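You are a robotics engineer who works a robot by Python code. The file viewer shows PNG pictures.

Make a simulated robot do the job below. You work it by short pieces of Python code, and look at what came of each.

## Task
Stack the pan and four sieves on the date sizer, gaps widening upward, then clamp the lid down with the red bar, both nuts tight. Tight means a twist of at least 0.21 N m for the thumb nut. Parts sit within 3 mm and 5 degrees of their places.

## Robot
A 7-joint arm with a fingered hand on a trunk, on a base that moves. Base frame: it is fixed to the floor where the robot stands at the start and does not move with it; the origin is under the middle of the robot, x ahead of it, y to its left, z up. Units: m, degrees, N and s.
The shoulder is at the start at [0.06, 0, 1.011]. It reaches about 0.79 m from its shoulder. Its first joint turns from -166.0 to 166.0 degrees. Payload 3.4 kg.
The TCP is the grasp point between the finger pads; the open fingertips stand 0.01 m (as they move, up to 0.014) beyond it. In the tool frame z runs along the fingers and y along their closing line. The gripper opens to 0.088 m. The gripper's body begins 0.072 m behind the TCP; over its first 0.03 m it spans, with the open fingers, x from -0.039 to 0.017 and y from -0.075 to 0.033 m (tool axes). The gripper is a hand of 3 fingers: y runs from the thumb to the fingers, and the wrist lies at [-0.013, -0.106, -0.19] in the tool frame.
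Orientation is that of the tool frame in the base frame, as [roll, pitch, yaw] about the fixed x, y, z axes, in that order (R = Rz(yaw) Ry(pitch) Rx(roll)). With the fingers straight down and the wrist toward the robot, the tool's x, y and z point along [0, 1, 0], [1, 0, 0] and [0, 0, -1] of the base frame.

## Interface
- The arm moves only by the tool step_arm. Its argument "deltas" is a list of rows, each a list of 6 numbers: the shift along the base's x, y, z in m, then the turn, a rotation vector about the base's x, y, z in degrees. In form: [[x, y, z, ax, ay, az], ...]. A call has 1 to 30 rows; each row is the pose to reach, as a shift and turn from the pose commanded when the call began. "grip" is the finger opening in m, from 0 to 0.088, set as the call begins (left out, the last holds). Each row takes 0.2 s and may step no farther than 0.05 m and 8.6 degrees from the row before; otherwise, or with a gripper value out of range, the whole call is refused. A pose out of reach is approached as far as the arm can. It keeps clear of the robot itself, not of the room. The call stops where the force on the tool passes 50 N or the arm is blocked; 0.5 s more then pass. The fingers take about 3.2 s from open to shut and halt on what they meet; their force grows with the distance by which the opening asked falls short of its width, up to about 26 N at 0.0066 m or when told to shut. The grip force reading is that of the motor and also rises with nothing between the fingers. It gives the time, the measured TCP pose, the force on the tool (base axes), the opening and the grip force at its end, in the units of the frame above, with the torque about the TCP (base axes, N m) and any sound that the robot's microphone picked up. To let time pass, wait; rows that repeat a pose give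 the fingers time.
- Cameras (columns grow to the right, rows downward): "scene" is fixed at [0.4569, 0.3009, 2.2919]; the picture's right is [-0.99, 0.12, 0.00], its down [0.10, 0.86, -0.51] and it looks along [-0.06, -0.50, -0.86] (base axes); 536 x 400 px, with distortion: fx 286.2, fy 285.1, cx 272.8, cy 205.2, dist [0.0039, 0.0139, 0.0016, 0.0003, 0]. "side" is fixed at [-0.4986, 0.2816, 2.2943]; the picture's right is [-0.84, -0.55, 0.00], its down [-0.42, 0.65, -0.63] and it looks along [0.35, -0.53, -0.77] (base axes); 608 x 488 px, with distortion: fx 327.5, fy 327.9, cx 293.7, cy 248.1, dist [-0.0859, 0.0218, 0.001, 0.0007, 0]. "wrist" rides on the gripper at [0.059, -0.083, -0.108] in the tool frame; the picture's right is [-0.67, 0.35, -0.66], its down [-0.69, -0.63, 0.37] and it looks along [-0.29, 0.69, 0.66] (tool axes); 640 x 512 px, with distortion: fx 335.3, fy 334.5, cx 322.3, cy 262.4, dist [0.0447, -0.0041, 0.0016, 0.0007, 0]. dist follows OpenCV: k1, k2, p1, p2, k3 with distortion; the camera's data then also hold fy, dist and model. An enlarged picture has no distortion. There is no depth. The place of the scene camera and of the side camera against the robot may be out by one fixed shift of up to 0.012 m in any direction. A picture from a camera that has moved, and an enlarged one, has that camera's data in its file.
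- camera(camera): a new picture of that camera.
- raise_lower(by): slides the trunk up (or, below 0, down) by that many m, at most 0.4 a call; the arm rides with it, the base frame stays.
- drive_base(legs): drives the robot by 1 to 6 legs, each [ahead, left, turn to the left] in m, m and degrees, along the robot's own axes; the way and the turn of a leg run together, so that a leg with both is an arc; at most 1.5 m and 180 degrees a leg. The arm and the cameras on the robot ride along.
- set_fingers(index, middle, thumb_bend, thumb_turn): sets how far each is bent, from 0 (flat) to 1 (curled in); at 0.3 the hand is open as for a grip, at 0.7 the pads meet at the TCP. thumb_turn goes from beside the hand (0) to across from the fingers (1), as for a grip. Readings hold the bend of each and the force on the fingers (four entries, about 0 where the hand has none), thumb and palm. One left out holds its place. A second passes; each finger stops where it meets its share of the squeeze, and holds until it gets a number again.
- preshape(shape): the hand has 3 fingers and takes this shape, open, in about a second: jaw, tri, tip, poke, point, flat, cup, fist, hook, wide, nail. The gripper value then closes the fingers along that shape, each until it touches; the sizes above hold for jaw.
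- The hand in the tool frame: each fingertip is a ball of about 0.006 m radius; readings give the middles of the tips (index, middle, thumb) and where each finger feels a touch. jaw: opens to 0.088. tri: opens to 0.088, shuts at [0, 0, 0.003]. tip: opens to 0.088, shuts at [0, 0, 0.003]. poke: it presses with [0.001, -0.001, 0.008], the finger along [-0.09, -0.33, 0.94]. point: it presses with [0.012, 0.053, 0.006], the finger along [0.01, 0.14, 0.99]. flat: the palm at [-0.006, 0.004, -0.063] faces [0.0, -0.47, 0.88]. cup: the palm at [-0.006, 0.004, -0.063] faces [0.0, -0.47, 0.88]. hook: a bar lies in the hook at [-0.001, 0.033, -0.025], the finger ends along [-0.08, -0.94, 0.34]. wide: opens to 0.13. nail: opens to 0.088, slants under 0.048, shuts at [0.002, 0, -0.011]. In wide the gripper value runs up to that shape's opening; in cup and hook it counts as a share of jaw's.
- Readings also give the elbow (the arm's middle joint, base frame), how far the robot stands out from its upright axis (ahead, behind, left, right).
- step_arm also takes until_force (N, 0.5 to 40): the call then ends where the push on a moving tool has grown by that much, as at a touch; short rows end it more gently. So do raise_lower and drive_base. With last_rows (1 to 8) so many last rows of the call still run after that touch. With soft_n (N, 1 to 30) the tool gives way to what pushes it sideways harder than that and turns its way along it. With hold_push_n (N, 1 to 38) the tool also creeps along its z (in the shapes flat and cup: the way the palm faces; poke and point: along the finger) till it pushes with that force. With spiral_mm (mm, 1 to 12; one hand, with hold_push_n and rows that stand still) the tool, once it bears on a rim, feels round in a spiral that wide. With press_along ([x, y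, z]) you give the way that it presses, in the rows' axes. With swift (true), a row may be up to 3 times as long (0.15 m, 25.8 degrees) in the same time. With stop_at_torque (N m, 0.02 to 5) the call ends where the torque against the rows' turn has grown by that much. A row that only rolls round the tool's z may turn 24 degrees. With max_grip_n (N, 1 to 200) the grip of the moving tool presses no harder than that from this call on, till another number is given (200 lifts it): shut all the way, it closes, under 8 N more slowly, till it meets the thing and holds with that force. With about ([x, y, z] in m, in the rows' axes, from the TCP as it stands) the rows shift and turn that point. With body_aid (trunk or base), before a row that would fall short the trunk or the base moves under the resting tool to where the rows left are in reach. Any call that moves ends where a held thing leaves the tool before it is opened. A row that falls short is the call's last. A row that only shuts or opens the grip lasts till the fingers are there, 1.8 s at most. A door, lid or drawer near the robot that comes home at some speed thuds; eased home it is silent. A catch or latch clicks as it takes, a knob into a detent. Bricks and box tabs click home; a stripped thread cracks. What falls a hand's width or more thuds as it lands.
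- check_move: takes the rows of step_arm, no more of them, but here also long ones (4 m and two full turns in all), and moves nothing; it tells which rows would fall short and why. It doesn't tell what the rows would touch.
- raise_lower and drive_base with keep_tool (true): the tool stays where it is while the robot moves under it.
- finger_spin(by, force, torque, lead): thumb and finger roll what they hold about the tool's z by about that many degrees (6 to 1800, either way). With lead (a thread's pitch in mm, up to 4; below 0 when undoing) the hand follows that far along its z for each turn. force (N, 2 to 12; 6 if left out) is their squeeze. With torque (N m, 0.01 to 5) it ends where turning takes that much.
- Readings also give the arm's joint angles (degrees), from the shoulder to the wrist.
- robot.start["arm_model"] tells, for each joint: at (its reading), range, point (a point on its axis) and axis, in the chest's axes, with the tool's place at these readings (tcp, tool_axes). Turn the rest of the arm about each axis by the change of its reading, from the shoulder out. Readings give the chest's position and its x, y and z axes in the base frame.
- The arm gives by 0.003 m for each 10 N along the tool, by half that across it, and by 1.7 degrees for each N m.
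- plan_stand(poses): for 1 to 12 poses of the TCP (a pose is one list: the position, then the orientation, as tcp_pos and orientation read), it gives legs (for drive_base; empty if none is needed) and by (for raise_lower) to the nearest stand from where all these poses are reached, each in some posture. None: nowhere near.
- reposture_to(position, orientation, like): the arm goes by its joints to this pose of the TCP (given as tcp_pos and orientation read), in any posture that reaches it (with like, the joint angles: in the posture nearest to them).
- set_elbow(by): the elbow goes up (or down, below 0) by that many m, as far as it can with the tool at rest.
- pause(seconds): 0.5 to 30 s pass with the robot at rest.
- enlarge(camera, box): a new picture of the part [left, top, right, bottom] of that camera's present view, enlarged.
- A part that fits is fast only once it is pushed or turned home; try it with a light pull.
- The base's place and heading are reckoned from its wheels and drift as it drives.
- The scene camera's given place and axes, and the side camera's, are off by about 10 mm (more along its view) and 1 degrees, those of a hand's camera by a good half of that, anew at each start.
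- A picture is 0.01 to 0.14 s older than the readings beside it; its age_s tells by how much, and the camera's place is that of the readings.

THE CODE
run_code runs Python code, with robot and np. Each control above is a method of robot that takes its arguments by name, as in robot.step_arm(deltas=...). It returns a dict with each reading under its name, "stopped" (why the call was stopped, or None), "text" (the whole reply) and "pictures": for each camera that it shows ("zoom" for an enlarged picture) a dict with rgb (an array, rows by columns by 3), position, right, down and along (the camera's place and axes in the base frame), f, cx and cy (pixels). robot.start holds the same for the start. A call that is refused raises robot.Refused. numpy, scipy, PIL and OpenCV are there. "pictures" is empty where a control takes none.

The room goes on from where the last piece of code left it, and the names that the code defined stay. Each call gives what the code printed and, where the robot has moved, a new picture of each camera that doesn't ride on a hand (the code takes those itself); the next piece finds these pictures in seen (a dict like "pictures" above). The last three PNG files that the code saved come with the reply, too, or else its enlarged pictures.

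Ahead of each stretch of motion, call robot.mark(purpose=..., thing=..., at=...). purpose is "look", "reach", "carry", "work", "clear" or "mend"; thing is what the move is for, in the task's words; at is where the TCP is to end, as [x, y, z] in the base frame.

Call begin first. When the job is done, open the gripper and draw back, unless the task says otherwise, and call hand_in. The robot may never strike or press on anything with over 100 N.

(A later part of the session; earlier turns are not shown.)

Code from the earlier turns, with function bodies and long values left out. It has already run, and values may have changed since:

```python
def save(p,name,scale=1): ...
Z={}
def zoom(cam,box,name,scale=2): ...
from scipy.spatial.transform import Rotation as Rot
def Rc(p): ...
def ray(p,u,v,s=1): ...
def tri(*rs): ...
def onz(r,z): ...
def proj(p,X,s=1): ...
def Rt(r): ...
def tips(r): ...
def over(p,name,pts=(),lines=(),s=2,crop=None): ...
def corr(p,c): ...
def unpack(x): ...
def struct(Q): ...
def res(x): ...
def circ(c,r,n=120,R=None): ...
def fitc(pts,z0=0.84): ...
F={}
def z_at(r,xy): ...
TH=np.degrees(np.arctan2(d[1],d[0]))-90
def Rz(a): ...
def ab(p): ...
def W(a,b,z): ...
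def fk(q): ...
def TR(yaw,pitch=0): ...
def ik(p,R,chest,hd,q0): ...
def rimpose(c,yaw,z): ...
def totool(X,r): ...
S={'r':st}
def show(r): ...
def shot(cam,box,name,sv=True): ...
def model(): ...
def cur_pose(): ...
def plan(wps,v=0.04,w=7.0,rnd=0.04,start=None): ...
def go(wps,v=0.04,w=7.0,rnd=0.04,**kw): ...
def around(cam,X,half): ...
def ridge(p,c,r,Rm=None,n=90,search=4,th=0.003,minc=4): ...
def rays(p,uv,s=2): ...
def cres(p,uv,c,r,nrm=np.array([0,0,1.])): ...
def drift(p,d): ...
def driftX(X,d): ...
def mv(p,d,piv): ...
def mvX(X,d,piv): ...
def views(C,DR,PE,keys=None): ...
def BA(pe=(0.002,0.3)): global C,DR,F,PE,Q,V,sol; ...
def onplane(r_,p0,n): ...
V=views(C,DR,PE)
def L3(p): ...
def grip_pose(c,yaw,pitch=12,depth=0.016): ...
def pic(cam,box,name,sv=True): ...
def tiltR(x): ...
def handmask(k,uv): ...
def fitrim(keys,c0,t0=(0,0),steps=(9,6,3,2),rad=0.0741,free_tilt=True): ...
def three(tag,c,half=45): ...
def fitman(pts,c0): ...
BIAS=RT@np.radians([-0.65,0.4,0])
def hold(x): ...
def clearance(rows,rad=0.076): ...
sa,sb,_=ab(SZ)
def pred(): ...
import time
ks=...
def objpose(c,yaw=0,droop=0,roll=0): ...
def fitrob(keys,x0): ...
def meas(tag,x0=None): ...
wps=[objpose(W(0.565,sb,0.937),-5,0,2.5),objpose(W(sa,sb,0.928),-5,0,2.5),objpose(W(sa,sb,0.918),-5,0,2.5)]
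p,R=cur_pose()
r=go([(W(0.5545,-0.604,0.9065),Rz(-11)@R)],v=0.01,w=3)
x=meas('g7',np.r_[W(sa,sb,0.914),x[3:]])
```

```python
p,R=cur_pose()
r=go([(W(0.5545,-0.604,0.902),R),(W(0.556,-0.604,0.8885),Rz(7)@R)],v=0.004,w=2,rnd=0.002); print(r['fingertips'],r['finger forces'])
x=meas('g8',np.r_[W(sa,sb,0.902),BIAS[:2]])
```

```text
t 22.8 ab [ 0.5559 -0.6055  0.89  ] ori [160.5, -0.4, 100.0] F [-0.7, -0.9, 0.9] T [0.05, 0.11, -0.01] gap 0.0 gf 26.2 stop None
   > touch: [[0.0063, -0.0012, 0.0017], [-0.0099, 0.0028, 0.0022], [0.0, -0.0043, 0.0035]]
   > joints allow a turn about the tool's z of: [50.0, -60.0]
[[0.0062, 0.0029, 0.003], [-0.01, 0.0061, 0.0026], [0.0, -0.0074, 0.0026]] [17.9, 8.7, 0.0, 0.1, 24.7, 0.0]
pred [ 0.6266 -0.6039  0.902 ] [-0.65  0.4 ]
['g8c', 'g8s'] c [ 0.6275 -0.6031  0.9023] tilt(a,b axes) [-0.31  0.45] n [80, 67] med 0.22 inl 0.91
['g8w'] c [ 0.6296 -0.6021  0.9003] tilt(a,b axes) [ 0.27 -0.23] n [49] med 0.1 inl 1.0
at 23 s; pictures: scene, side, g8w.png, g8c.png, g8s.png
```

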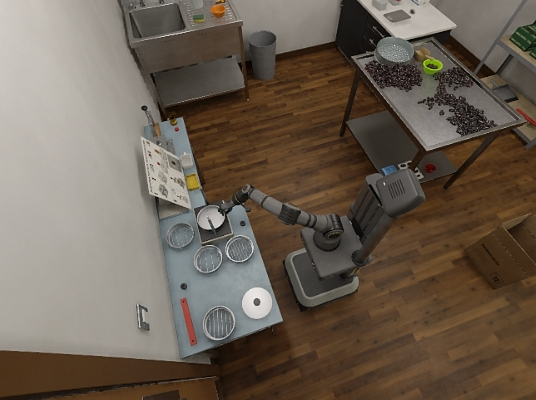

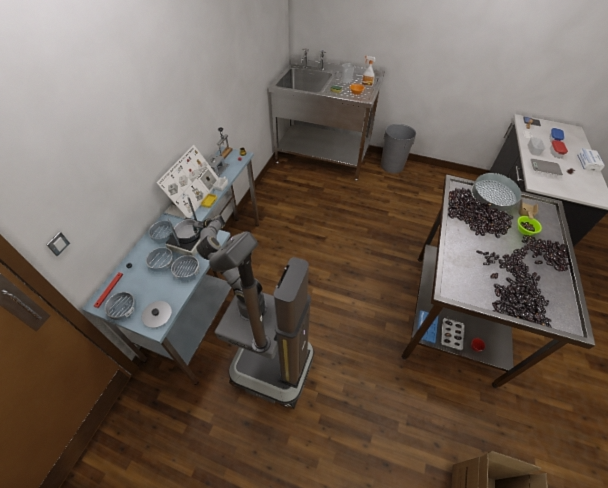

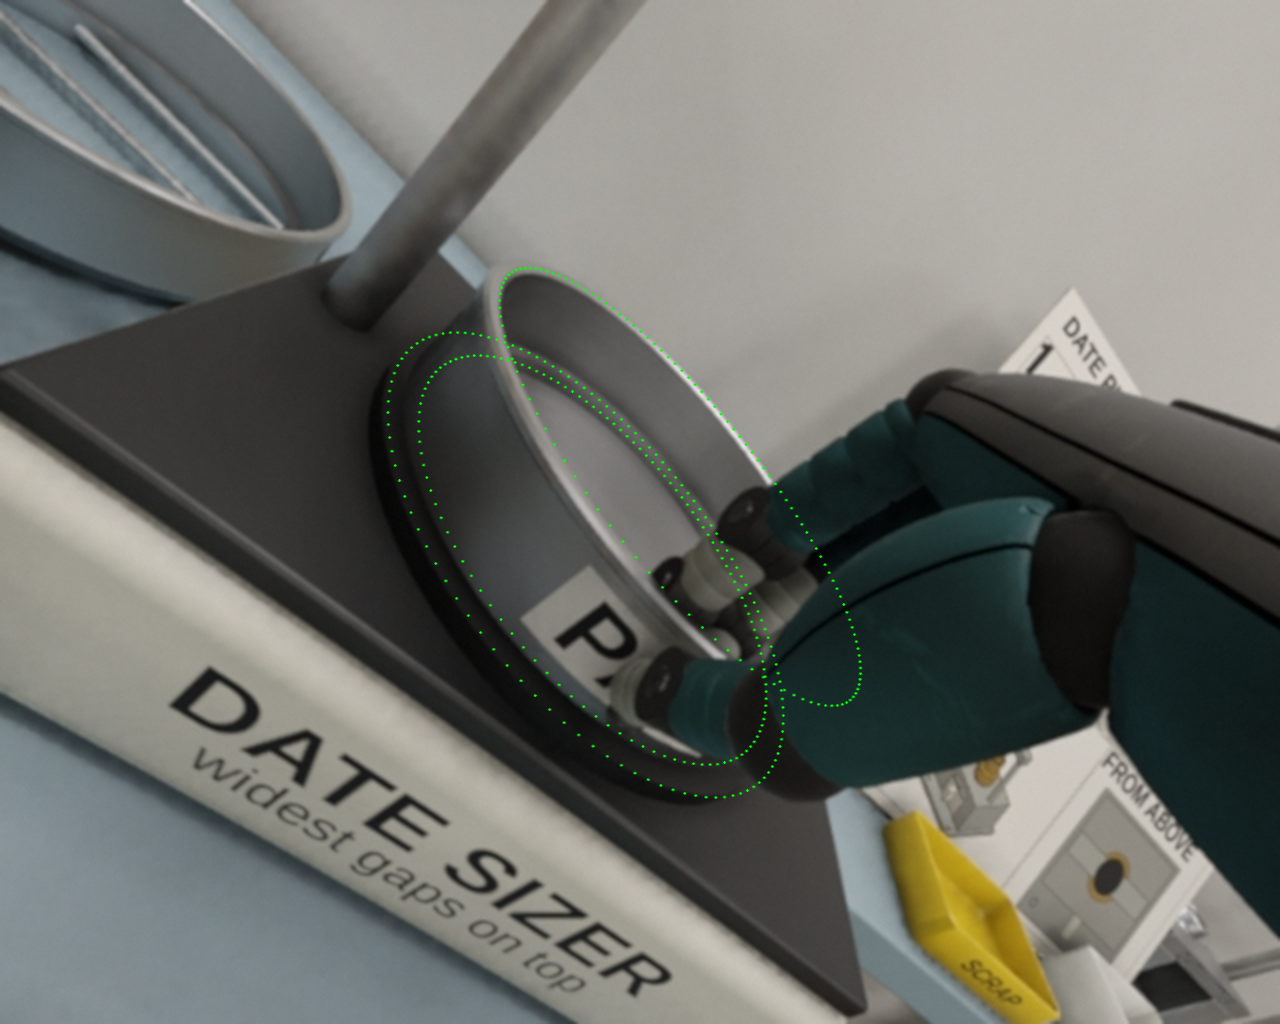

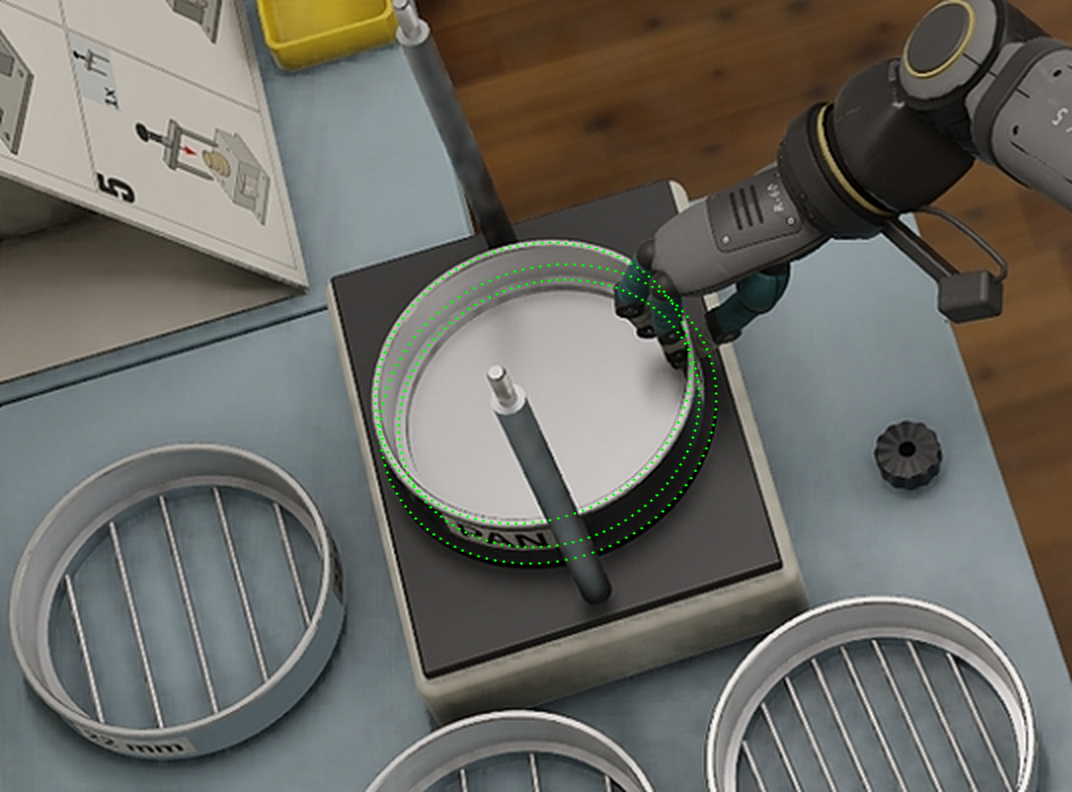

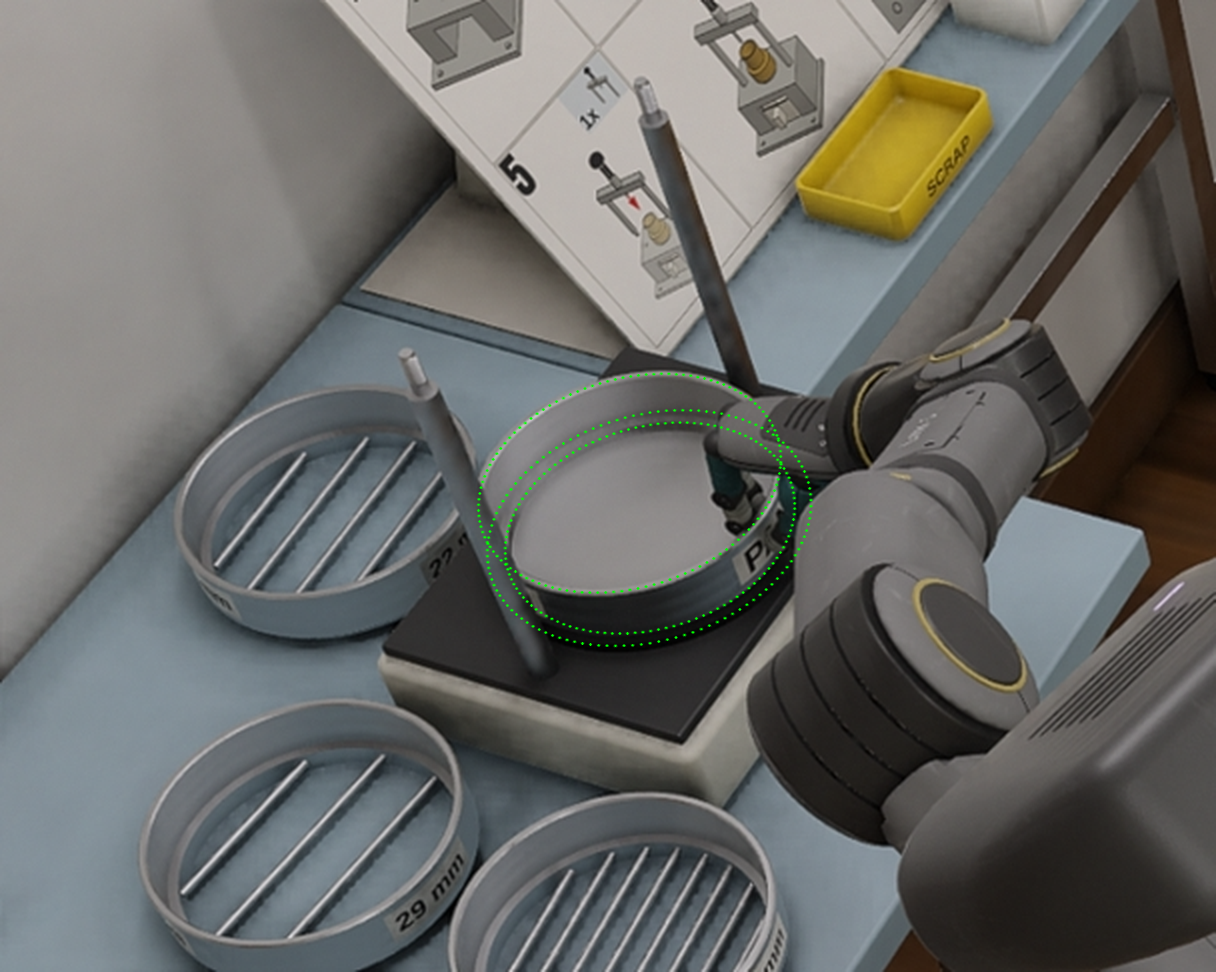

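```python
XP=x.copy(); stack=[x.copy()]
def release(op=0.024,thing=''):
    p,R=cur_pose(); robot.mark(purpose='clear',thing=thing,at=L3(p)); return show(robot.step_arm(deltas=[[0]*6],grip=op))
r=release(thing='pan'); p,R=cur_pose()
pg,Rg=grip_pose(F['s11'][:3]+W(0.0015,0,0),5,16,0.017)
robot.mark(purpose='reach',thing='11 mm sieve',at=L3(pg))
r=go([(p+[0,0,0.045],R),(pg+W(0.02,-0.05,0.09),Rg),(pg+[0,0,0.05],Rg),(pg+[0,0,0.035],Rg)],v=0.035,rnd=[0.02,0.05,0.02]); print(r['joint angles'])
ks=three('g9',F['s11'][:3]); fitrim(ks[:1],F['s11'],steps=(5,3,2)); fitrim(ks[1:],F['s11'],steps=(3,2))
over(V['g9w'],'a',[],[circ(F['s11'][:3],0.0741)])
ks=three('g10',XP[:3]); stack[0]=fitrim(ks[1:],XP,steps=(3,2)); over(V['g10s'],'b')
```

```text
t 24.2 ab [ 0.5553 -0.6056  0.8886] ori [160.3, -0.3, 99.9] F [0.3, 0.1, -1.0] T [-0.02, -0.01, -0.01] gap 0.025 gf 0.0 stop None
   > mean force: [0.06, -0.21, 0.64]
   > joints allow a turn about the tool's z of: [50.0, -60.0]
t 27.0 ab [ 0.4557 -0.4033  0.8616] ori [164.1, 0.0, 107.7] F [0.2, 0.0, -0.2] T [-0.01, 0.01, 0.02] gap 0.0255 gf 0.0 stop None
   > joints allow a turn about the tool's z of: [240.0, -310.0]
[-26.0, 19.4, -57.4, 137.0, -62.7, -43.1, 47.0]
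['g9w'] c [ 0.5255 -0.3994  0.8399] tilt(a,b axes) [ 0.24 -0.1 ] n [47] med 0.07 inl 1.0
['g9c', 'g9s'] c [ 0.526  -0.4001  0.8414] tilt(a,b axes) [-0.03  0.19] n [87, 74] med 0.14 inl 0.97
['g10c', 'g10s'] c [ 0.6273 -0.6029  0.9024] tilt(a,b axes) [-0.3   0.16] n [87, 77] med 0.21 inl 0.98
at 27 s; pictures: scene, side, a.png, b.png
```

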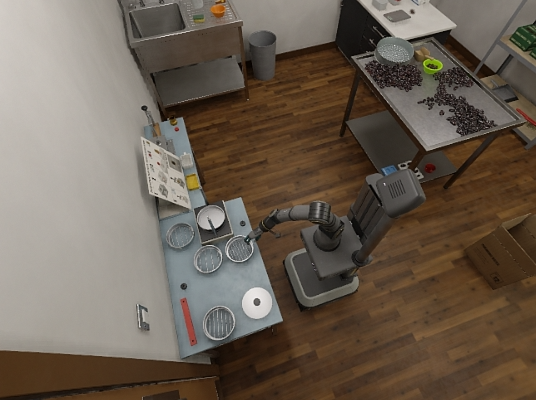

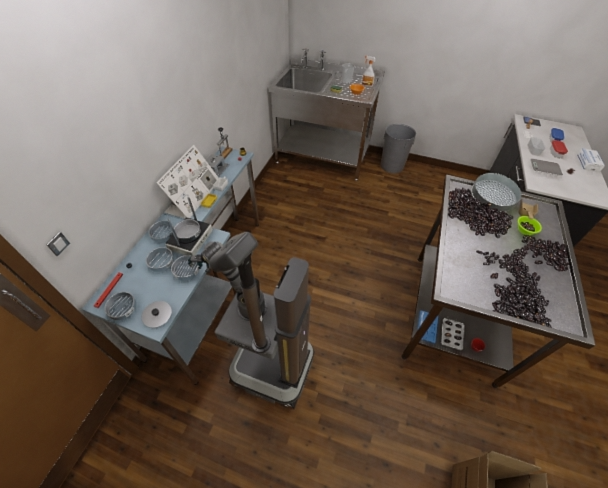

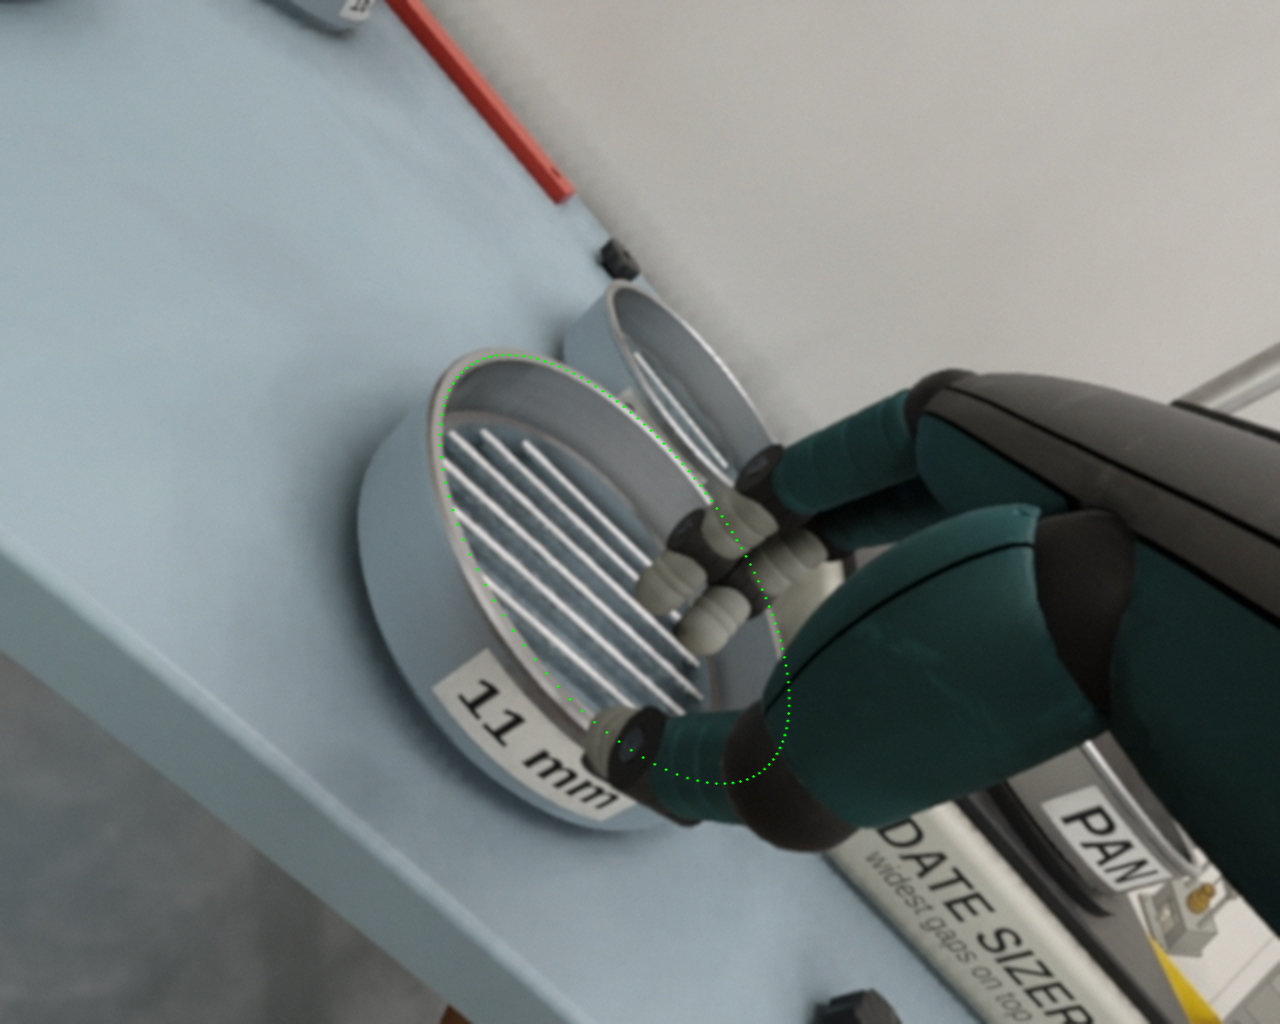

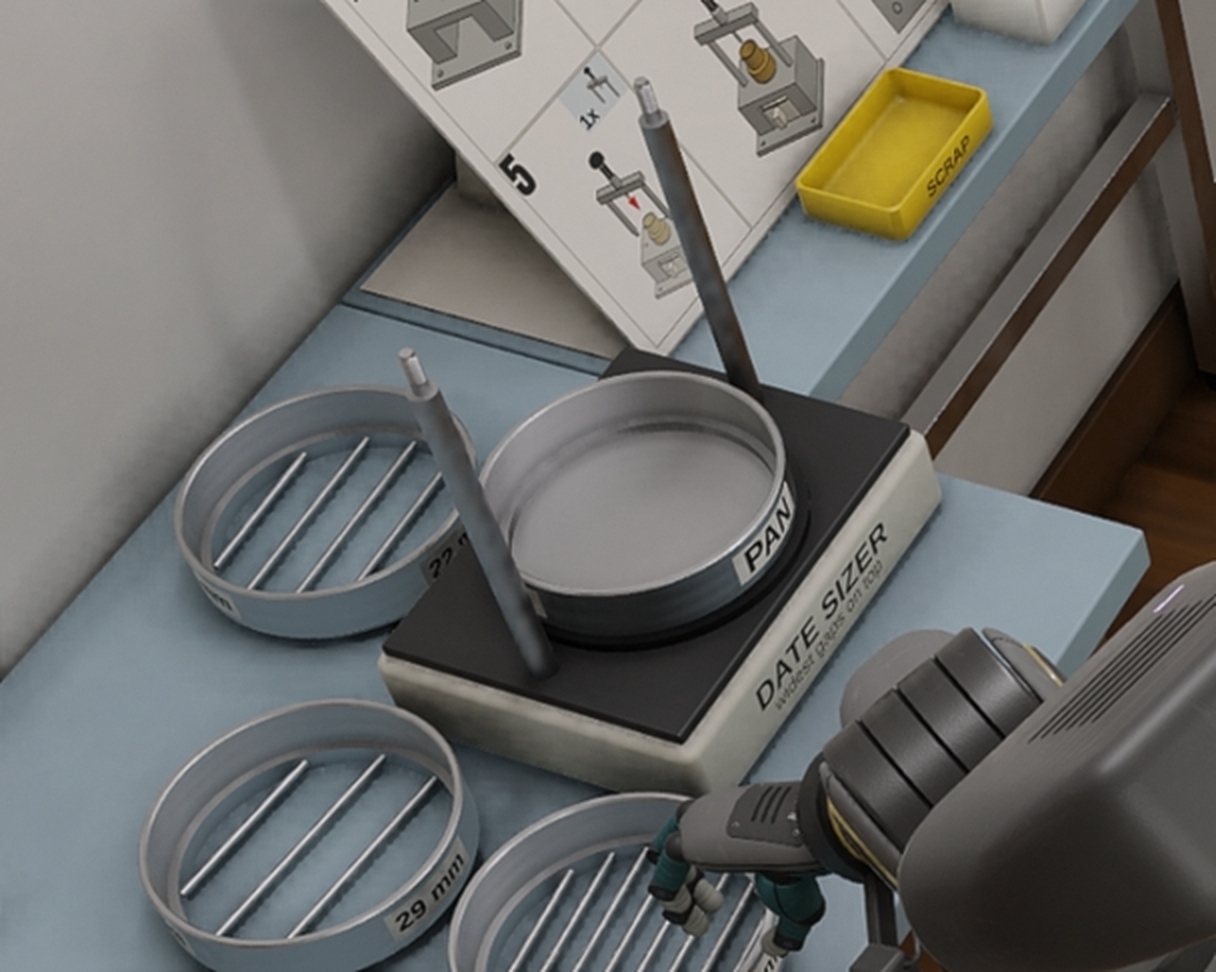

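```python
def pinch(tag,c):
    r=show(robot.step_arm(deltas=[[0]*6],grip=0.0)); print(r['fingertips'],r['finger forces'])
    ks=three(tag,c[:3]); x=fitrim(ks[1:],c,steps=(6,4,3,2)); hold(x); assert r['finger forces'][4]>15 and sum(r['finger forces'][:2])>15
    return x
r=go([(pg,Rg)],v=0.02)
x=pinch('g11',F['s11'])
wps=[objpose(x[:3]+[0,0,0.06],5),objpose(W(0.512,-0.44,0.965),3),objpose(W(0.512,-0.56,0.972),-3),objpose(W(0.535,sb-0.003,0.972),-5)]
print(clearance(plan(wps,v=0.028,w=5,rnd=[0.03,0.05,0.03])))
robot.mark(purpose='carry',thing='11 mm sieve',at=L3(W(0.556,sb,0.919)))
r=go(wps,v=0.028,w=5,rnd=[0.03,0.05,0.03]); print(r['fingertips'],r['finger forces'],r['joint angles'])
S['ref']=[circ(stack[-1][:3],0.0741)]
x=meas('g12')
```

```text
t 28.3 ab [ 0.4517 -0.4055  0.8272] ori [164.1, -0.1, 107.7] F [0.5, -0.2, -0.3] T [0.0, 0.02, 0.03] gap 0.0255 gf 0.0 stop None
   > joints allow a turn about the tool's z of: [240.0, -310.0]
t 30.5 ab [ 0.4515 -0.4055  0.8267] ori [164.2, 0.0, 107.6] F [-0.2, -0.2, -0.1] T [0.0, -0.02, -0.01] gap 0.0024 gf 25.6 stop None
   > mean force: [-0.02, 0.08, 0.13]
   > touch: [[0.0051, 0.0027, 0.002], [-0.0093, 0.0038, 0.0015], [-0.0002, -0.0008, 0.0015]]
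   > joints allow a turn about the tool's z of: [240.0, -310.0]
[[0.0052, 0.0065, 0.0028], [-0.0077, 0.0066, 0.0019], [0.0007, -0.0048, 0.0011]] [15.3, 6.5, 0.0, 0.1, 22.6, 0.0]
['g11c', 'g11s'] c [ 0.5252 -0.4003  0.8416] tilt(a,b axes) [0.03 0.41] n [83, 84] med 0.15 inl 0.97
held at [-0.0012  0.0751  0.0058] yaw 4.238322862344043
[0.0315 0.0492]
t 33.9 ab [ 0.4616 -0.6017  0.9561] ori [164.1, 0.9, 98.4] F [1.3, 0.0, -2.8] T [-0.15, 0.02, 0.03] gap 0.0004 gf 25.6 stop None
   > touch: [[0.0008, 0.0025, -0.0133], [-0.008, 0.0204, -0.0067], [-0.0098, 0.0041, -0.0004]]
   > joints allow a turn about the tool's z of: [60.0, -100.0]
[[0.0044, -0.0064, -0.0009], [-0.0055, 0.0076, 0.0039], [-0.0117, 0.0013, -0.0034]] [9.2, 12.3, 0.1, 0.0, 20.3, 0.0] [1.1, 31.2, -61.6, 104.6, -88.0, -58.1, 77.4]
pred [ 0.5351 -0.608   0.9711] [-0.8824  0.2621]
['g12c', 'g12s'] c [ 0.5233 -0.6403  0.979 ] tilt(a,b axes) [-3.78 -2.56] n [18, 15] med 0.34 inl 0.74
['g12w'] c [ 0.4282 -0.5031  1.0302] tilt(a,b axes) [-0.  0.] n [0] med 0.0 inl 1.0
at 34 s; pictures: scene, side, g12w.png, g12c.png, g12s.png
```

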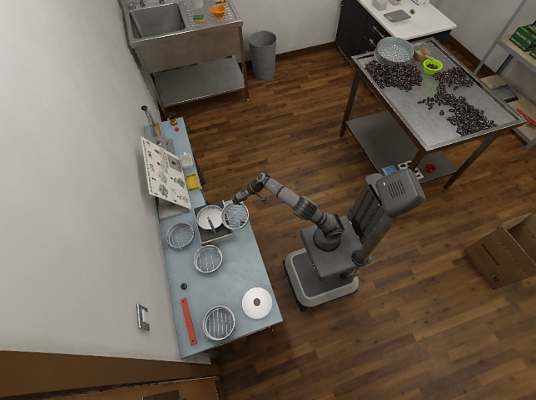

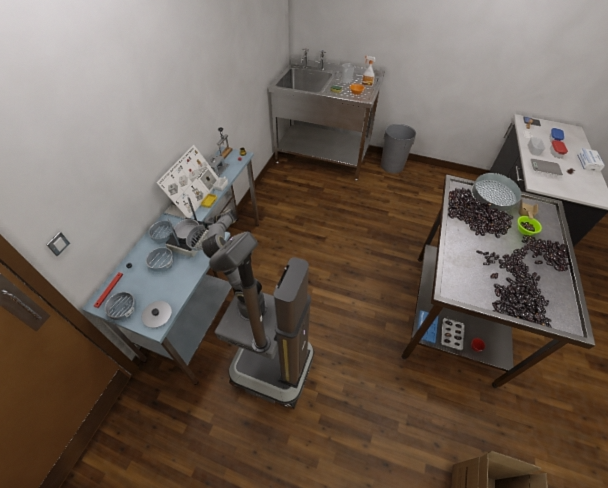

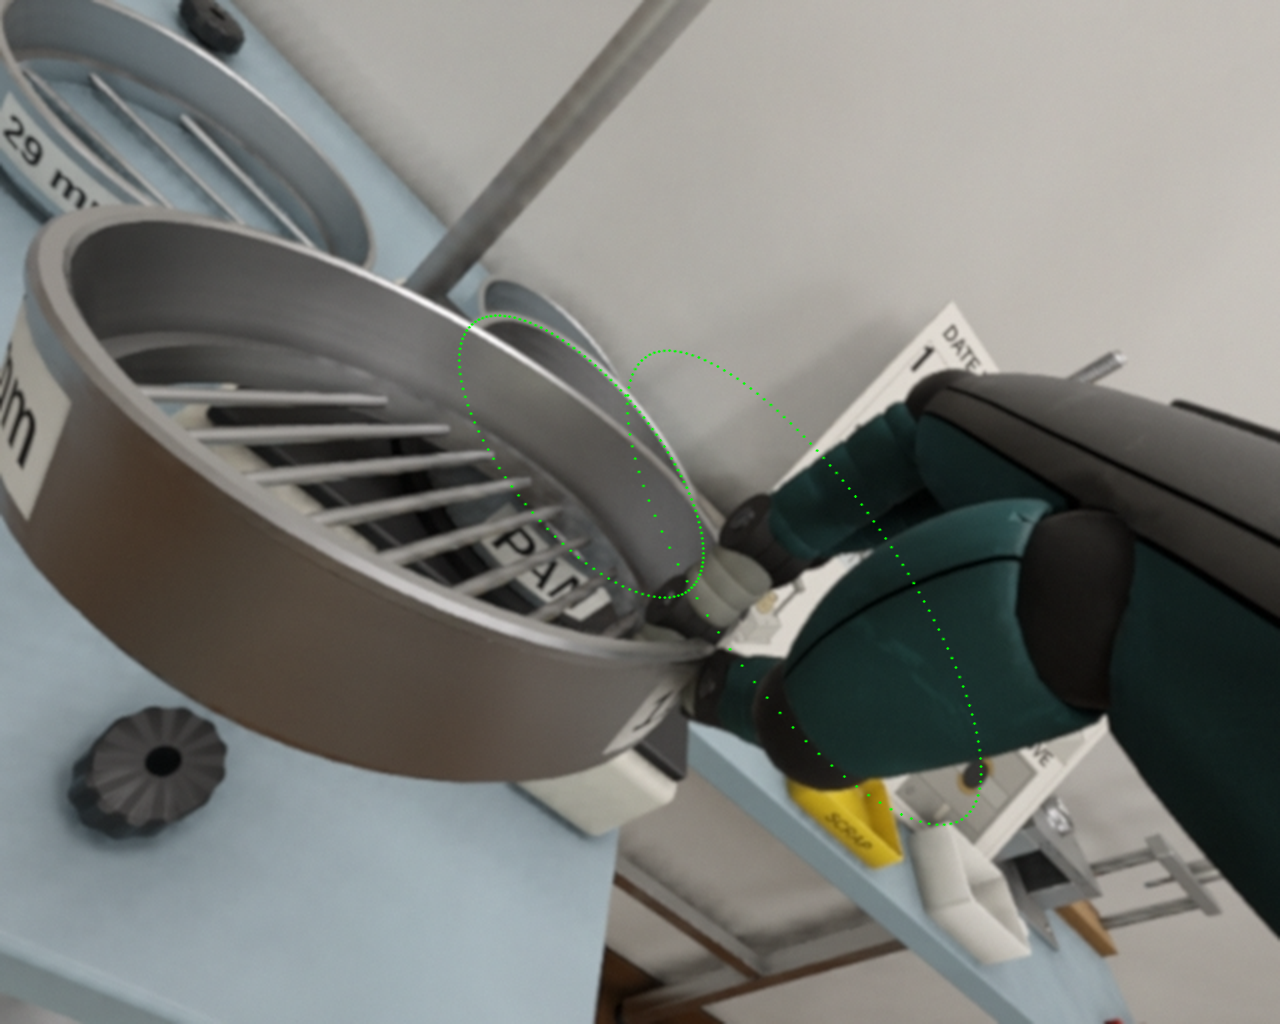

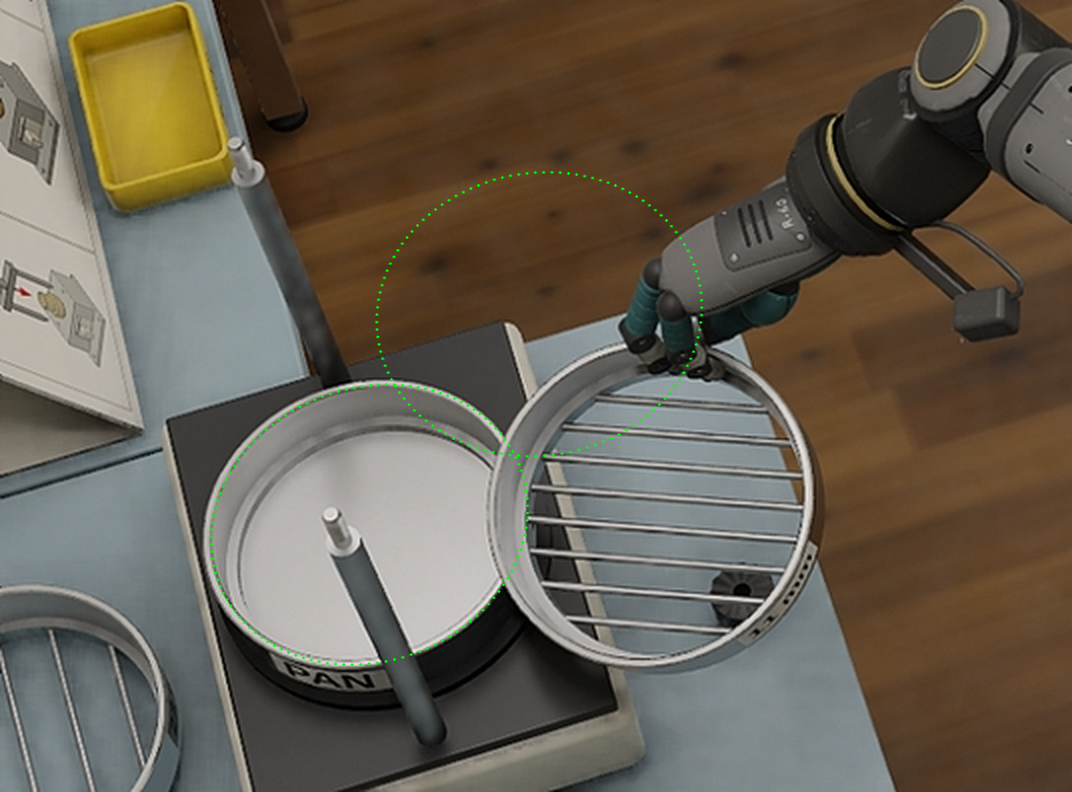

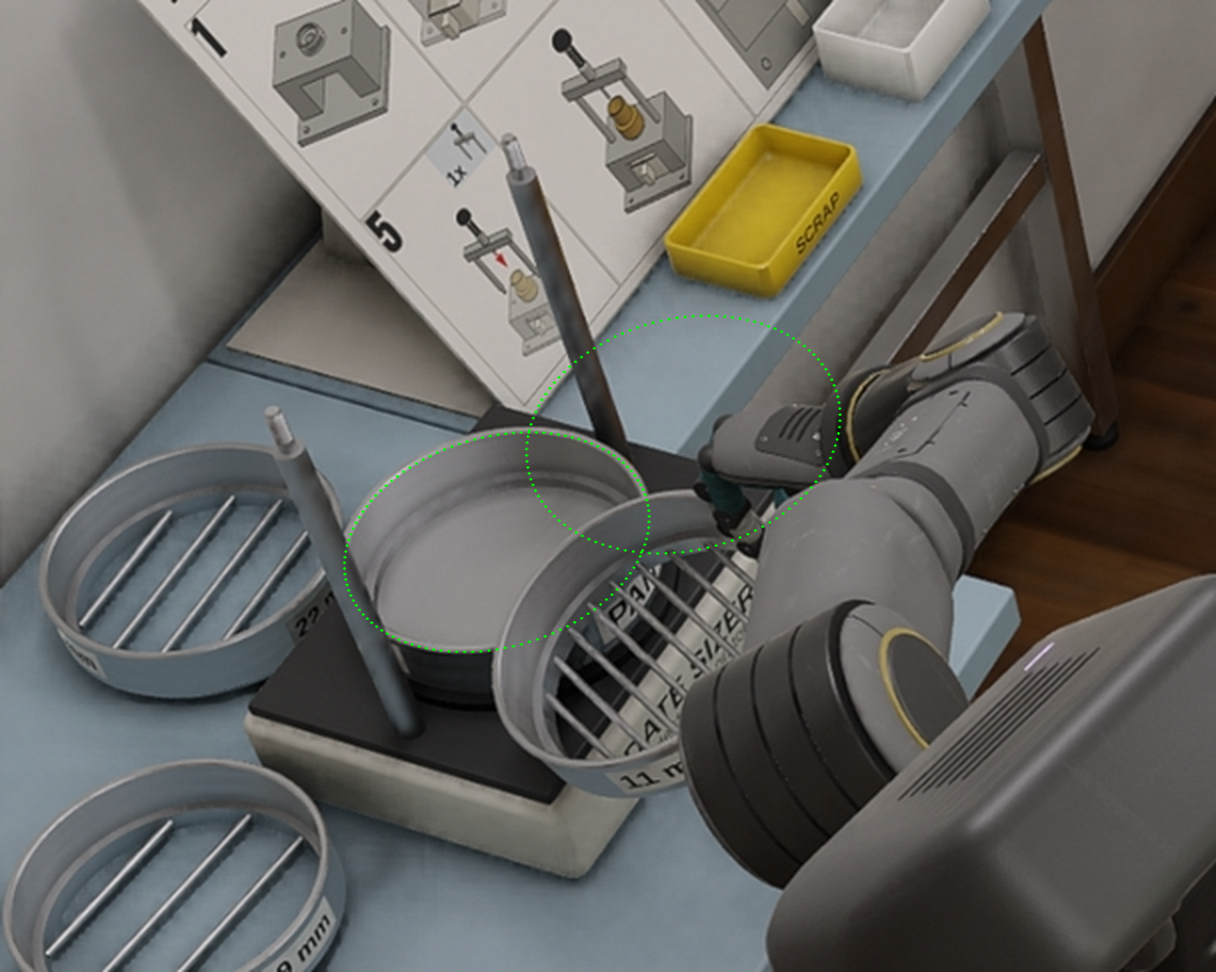

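```python
x=fitman({'g12w':[(48,270),(140,212),(430,305),(200,450),(500,620)],'g12c':[(492,510),(560,375),(810,490),(640,662)],'g12s':[(499,670),(670,494),(600,763)]},W(0.48,-0.53,0.95))
ks=three('g13',x[:3]); x=fitrim(ks[1:],x,x[3:],steps=(6,4,3,2)); fitrim(ks[1:],stack[0],steps=(4,3,2))
Lb=circ(x[:3]-0.038*tiltR(x)[:,2],0.071,R=tiltR(x)); print('lowest',ab(Lb[np.argmin(Lb[:,2])])); hold(x)
over(V[ks[1]],'a',[],[circ(x[:3],0.0741,R=tiltR(x))]); pic('scene',around('scene',np.array(r['tcp_pos']),22),'b'); pic('wrist',[280,250,420,380],'c');
```

```text
['g13c', 'g13s'] c [ 0.5002 -0.5451  0.9486] tilt(a,b axes) [-14.32  12.69] n [84, 58] med 0.22 inl 0.97
['g13c', 'g13s'] c [ 0.6292 -0.6045  0.9022] tilt(a,b axes) [-0.29  0.66] n [80, 53] med 0.17 inl 0.97
lowest [ 0.5374 -0.5051  0.8895]
held at [0.0594 0.0313 0.0157] yaw 56.22040778994816
at 34 s; pictures: a.png, b.png, c.png
```

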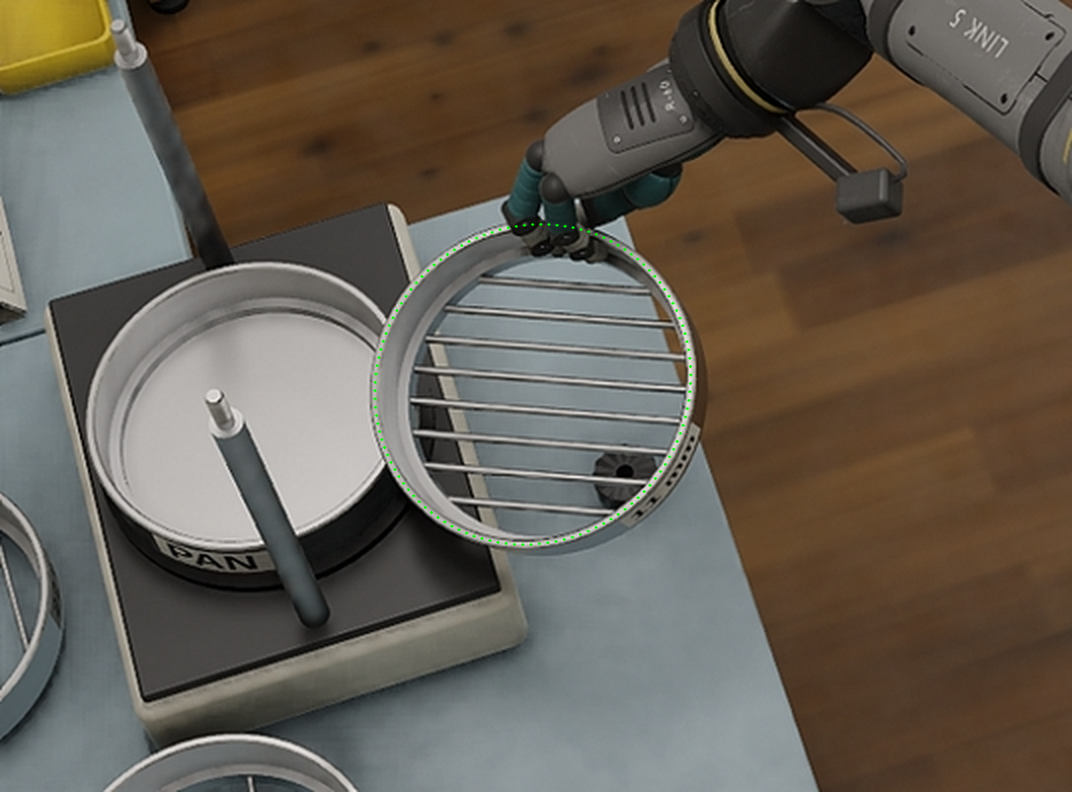

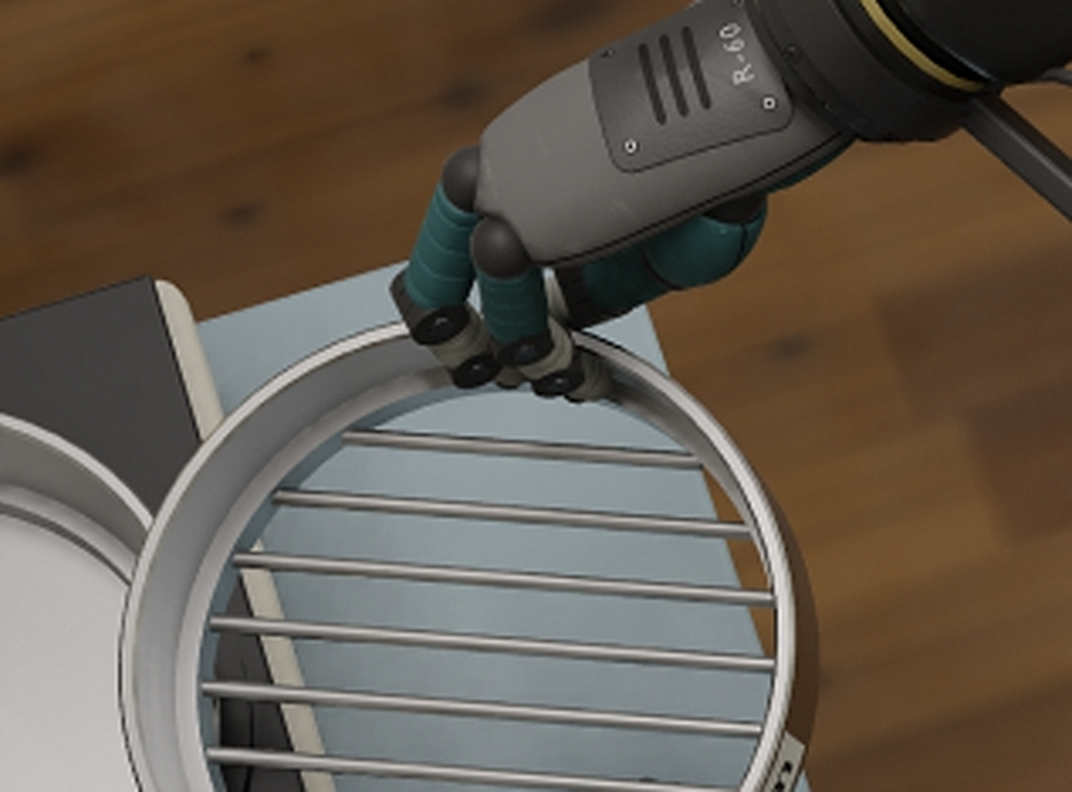

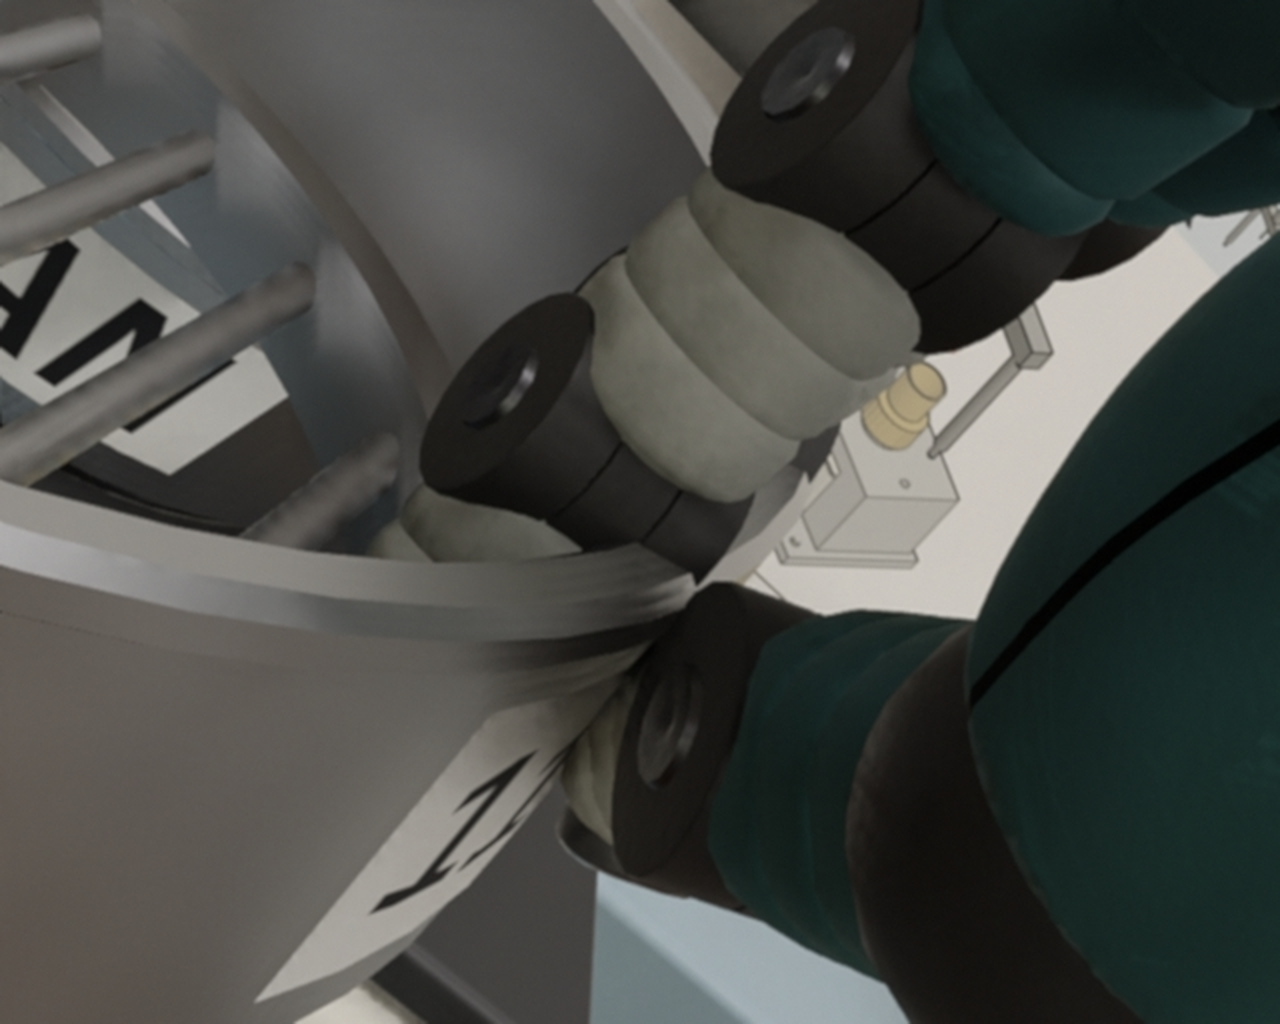

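```python
p,R=cur_pose(); hp=S['H'][0]
def cpose(c,R): return np.array(c)-R@S['H'][0],R
wps=[cpose(W(0.495,-0.52,0.965),R),cpose(W(0.52,-0.36,0.95),Rz(-35)@R),cpose(W(0.545,-0.32,0.885),Rz(-45)@R)]
robot.mark(purpose='mend',thing='11 mm sieve',at=L3(wps[-1][0]-[0,0,0.06]))
r=go(wps,v=0.022,w=5,rnd=[0.015,0.05]); print(r['fingertips'],r['finger forces'],r['joint angles'])
x=meas('g14')
Lb=circ(x[:3]-0.038*tiltR(x)[:,2],0.071,R=tiltR(x)); print('lowest',ab(Lb[np.argmin(Lb[:,2])])); hold(x)
```

```text
Traceback (most recent call last):
  File "code30", line 6, in <module>
    r=go(wps,v=0.022,w=5,rnd=[0.015,0.05]); print(r['fingertips'],r['finger forces'],r['joint angles'])
  File "code14", line 4, in go
    c=robot.check_move(deltas=rows.tolist()); assert c['text'].startswith('every row is in reach'),c['text']
                                                     ~~~~~~~~~~~~~~~~~~~~^^^^^^^^^^^^^^^^^^^^^^^^^
AssertionError: would fall short: row 14, 15, 16 (row 14: joint 7 at its end (1 is at the shoulder); short by 0.018 m and 2.0 degrees; another posture of the arm reaches the last pose; with body_aid the robot looks for a place from which the rows are in reach)
fingertips at the last pose, as now bent (base frame): [[0.536, -0.213, 0.892], [0.543, -0.229, 0.893], [0.532, -0.23, 0.897]]
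at 34 s; pictures: scene, side
```

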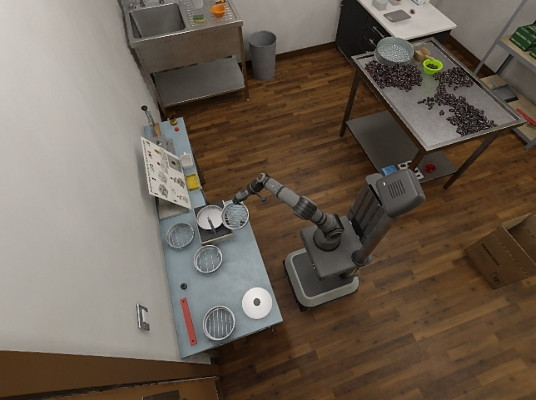

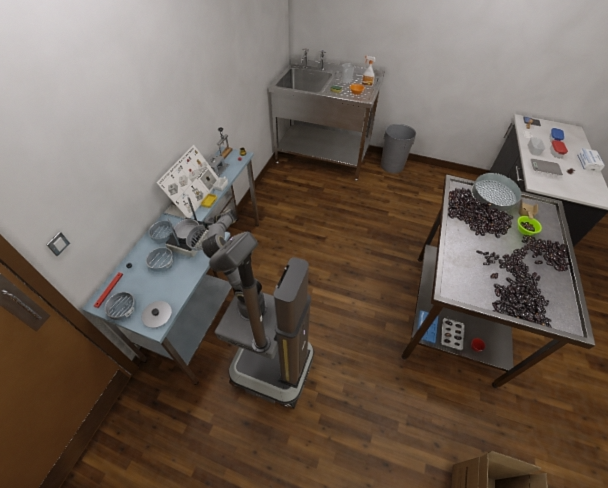

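```python
for ya in(-20,-12,0):
    wps=[cpose(W(0.495,-0.52,0.965),R),cpose(W(0.525,-0.37,0.95),Rz(ya*0.8)@R),cpose(W(0.545,-0.32,0.885),Rz(ya)@R)]
    t=robot.check_move(deltas=plan(wps,v=0.022,w=5,rnd=[0.015,0.05]).tolist())['text']; print(ya,t[:150])
    if t.startswith('every'): break
robot.mark(purpose='mend',thing='11 mm sieve',at=L3(wps[-1][0]-[0,0,0.06]))
r=go(wps,v=0.022,w=5,rnd=[0.015,0.05]); print(r['fingertips'],r['finger forces'],r['joint angles'])
x=meas('g14')
Lb=circ(x[:3]-0.038*tiltR(x)[:,2],0.071,R=tiltR(x)); print('lowest',ab(Lb[np.argmin(Lb[:,2])])); hold(x)
```

```text
-20 every row is in reach
fingertips at the last pose, as now bent (base frame): [[0.551, -0.239, 0.892], [0.563, -0.251, 0.893], [0.555, -0.256, 0.897]]
t 37.4 ab [ 0.4894 -0.3584  0.8943] ori [164.1, 0.9, 78.2] F [-0.2, 0.4, -2.5] T [-0.1, 0.09, 0.03] gap 0.0003 gf 26.0 stop None
   > touch: [[0.0005, 0.0021, -0.013], [-0.007, 0.0201, -0.0076], [-0.0101, 0.0057, -0.0015]]
   > joints allow a turn about the tool's z of: [190.0, 0.0]
[[0.0046, -0.0064, -0.0024], [-0.0055, 0.0076, 0.0039], [-0.0132, 0.0037, -0.0035]] [8.7, 13.2, 0.0, 0.0, 20.8, 0.0] [-28.4, 6.8, -31.3, 134.9, -123.7, 18.6, 140.9]
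pred [ 0.5452 -0.3187  0.8868] [-9.0937 16.3749]
['g14c', 'g14s'] c [ 0.542  -0.3183  0.8844] tilt(a,b axes) [-11.42  17.43] n [82, 69] med 0.24 inl 0.89
['g14w'] c [ 0.5405 -0.3183  0.8828] tilt(a,b axes) [-10.89  16.89] n [59] med 0.08 inl 0.98
lowest [ 0.5867 -0.2902  0.8236]
held at [0.0584 0.0276 0.0172] yaw 37.74155330827794
at 37 s; pictures: scene, side, g14w.png, g14c.png, g14s.png
```

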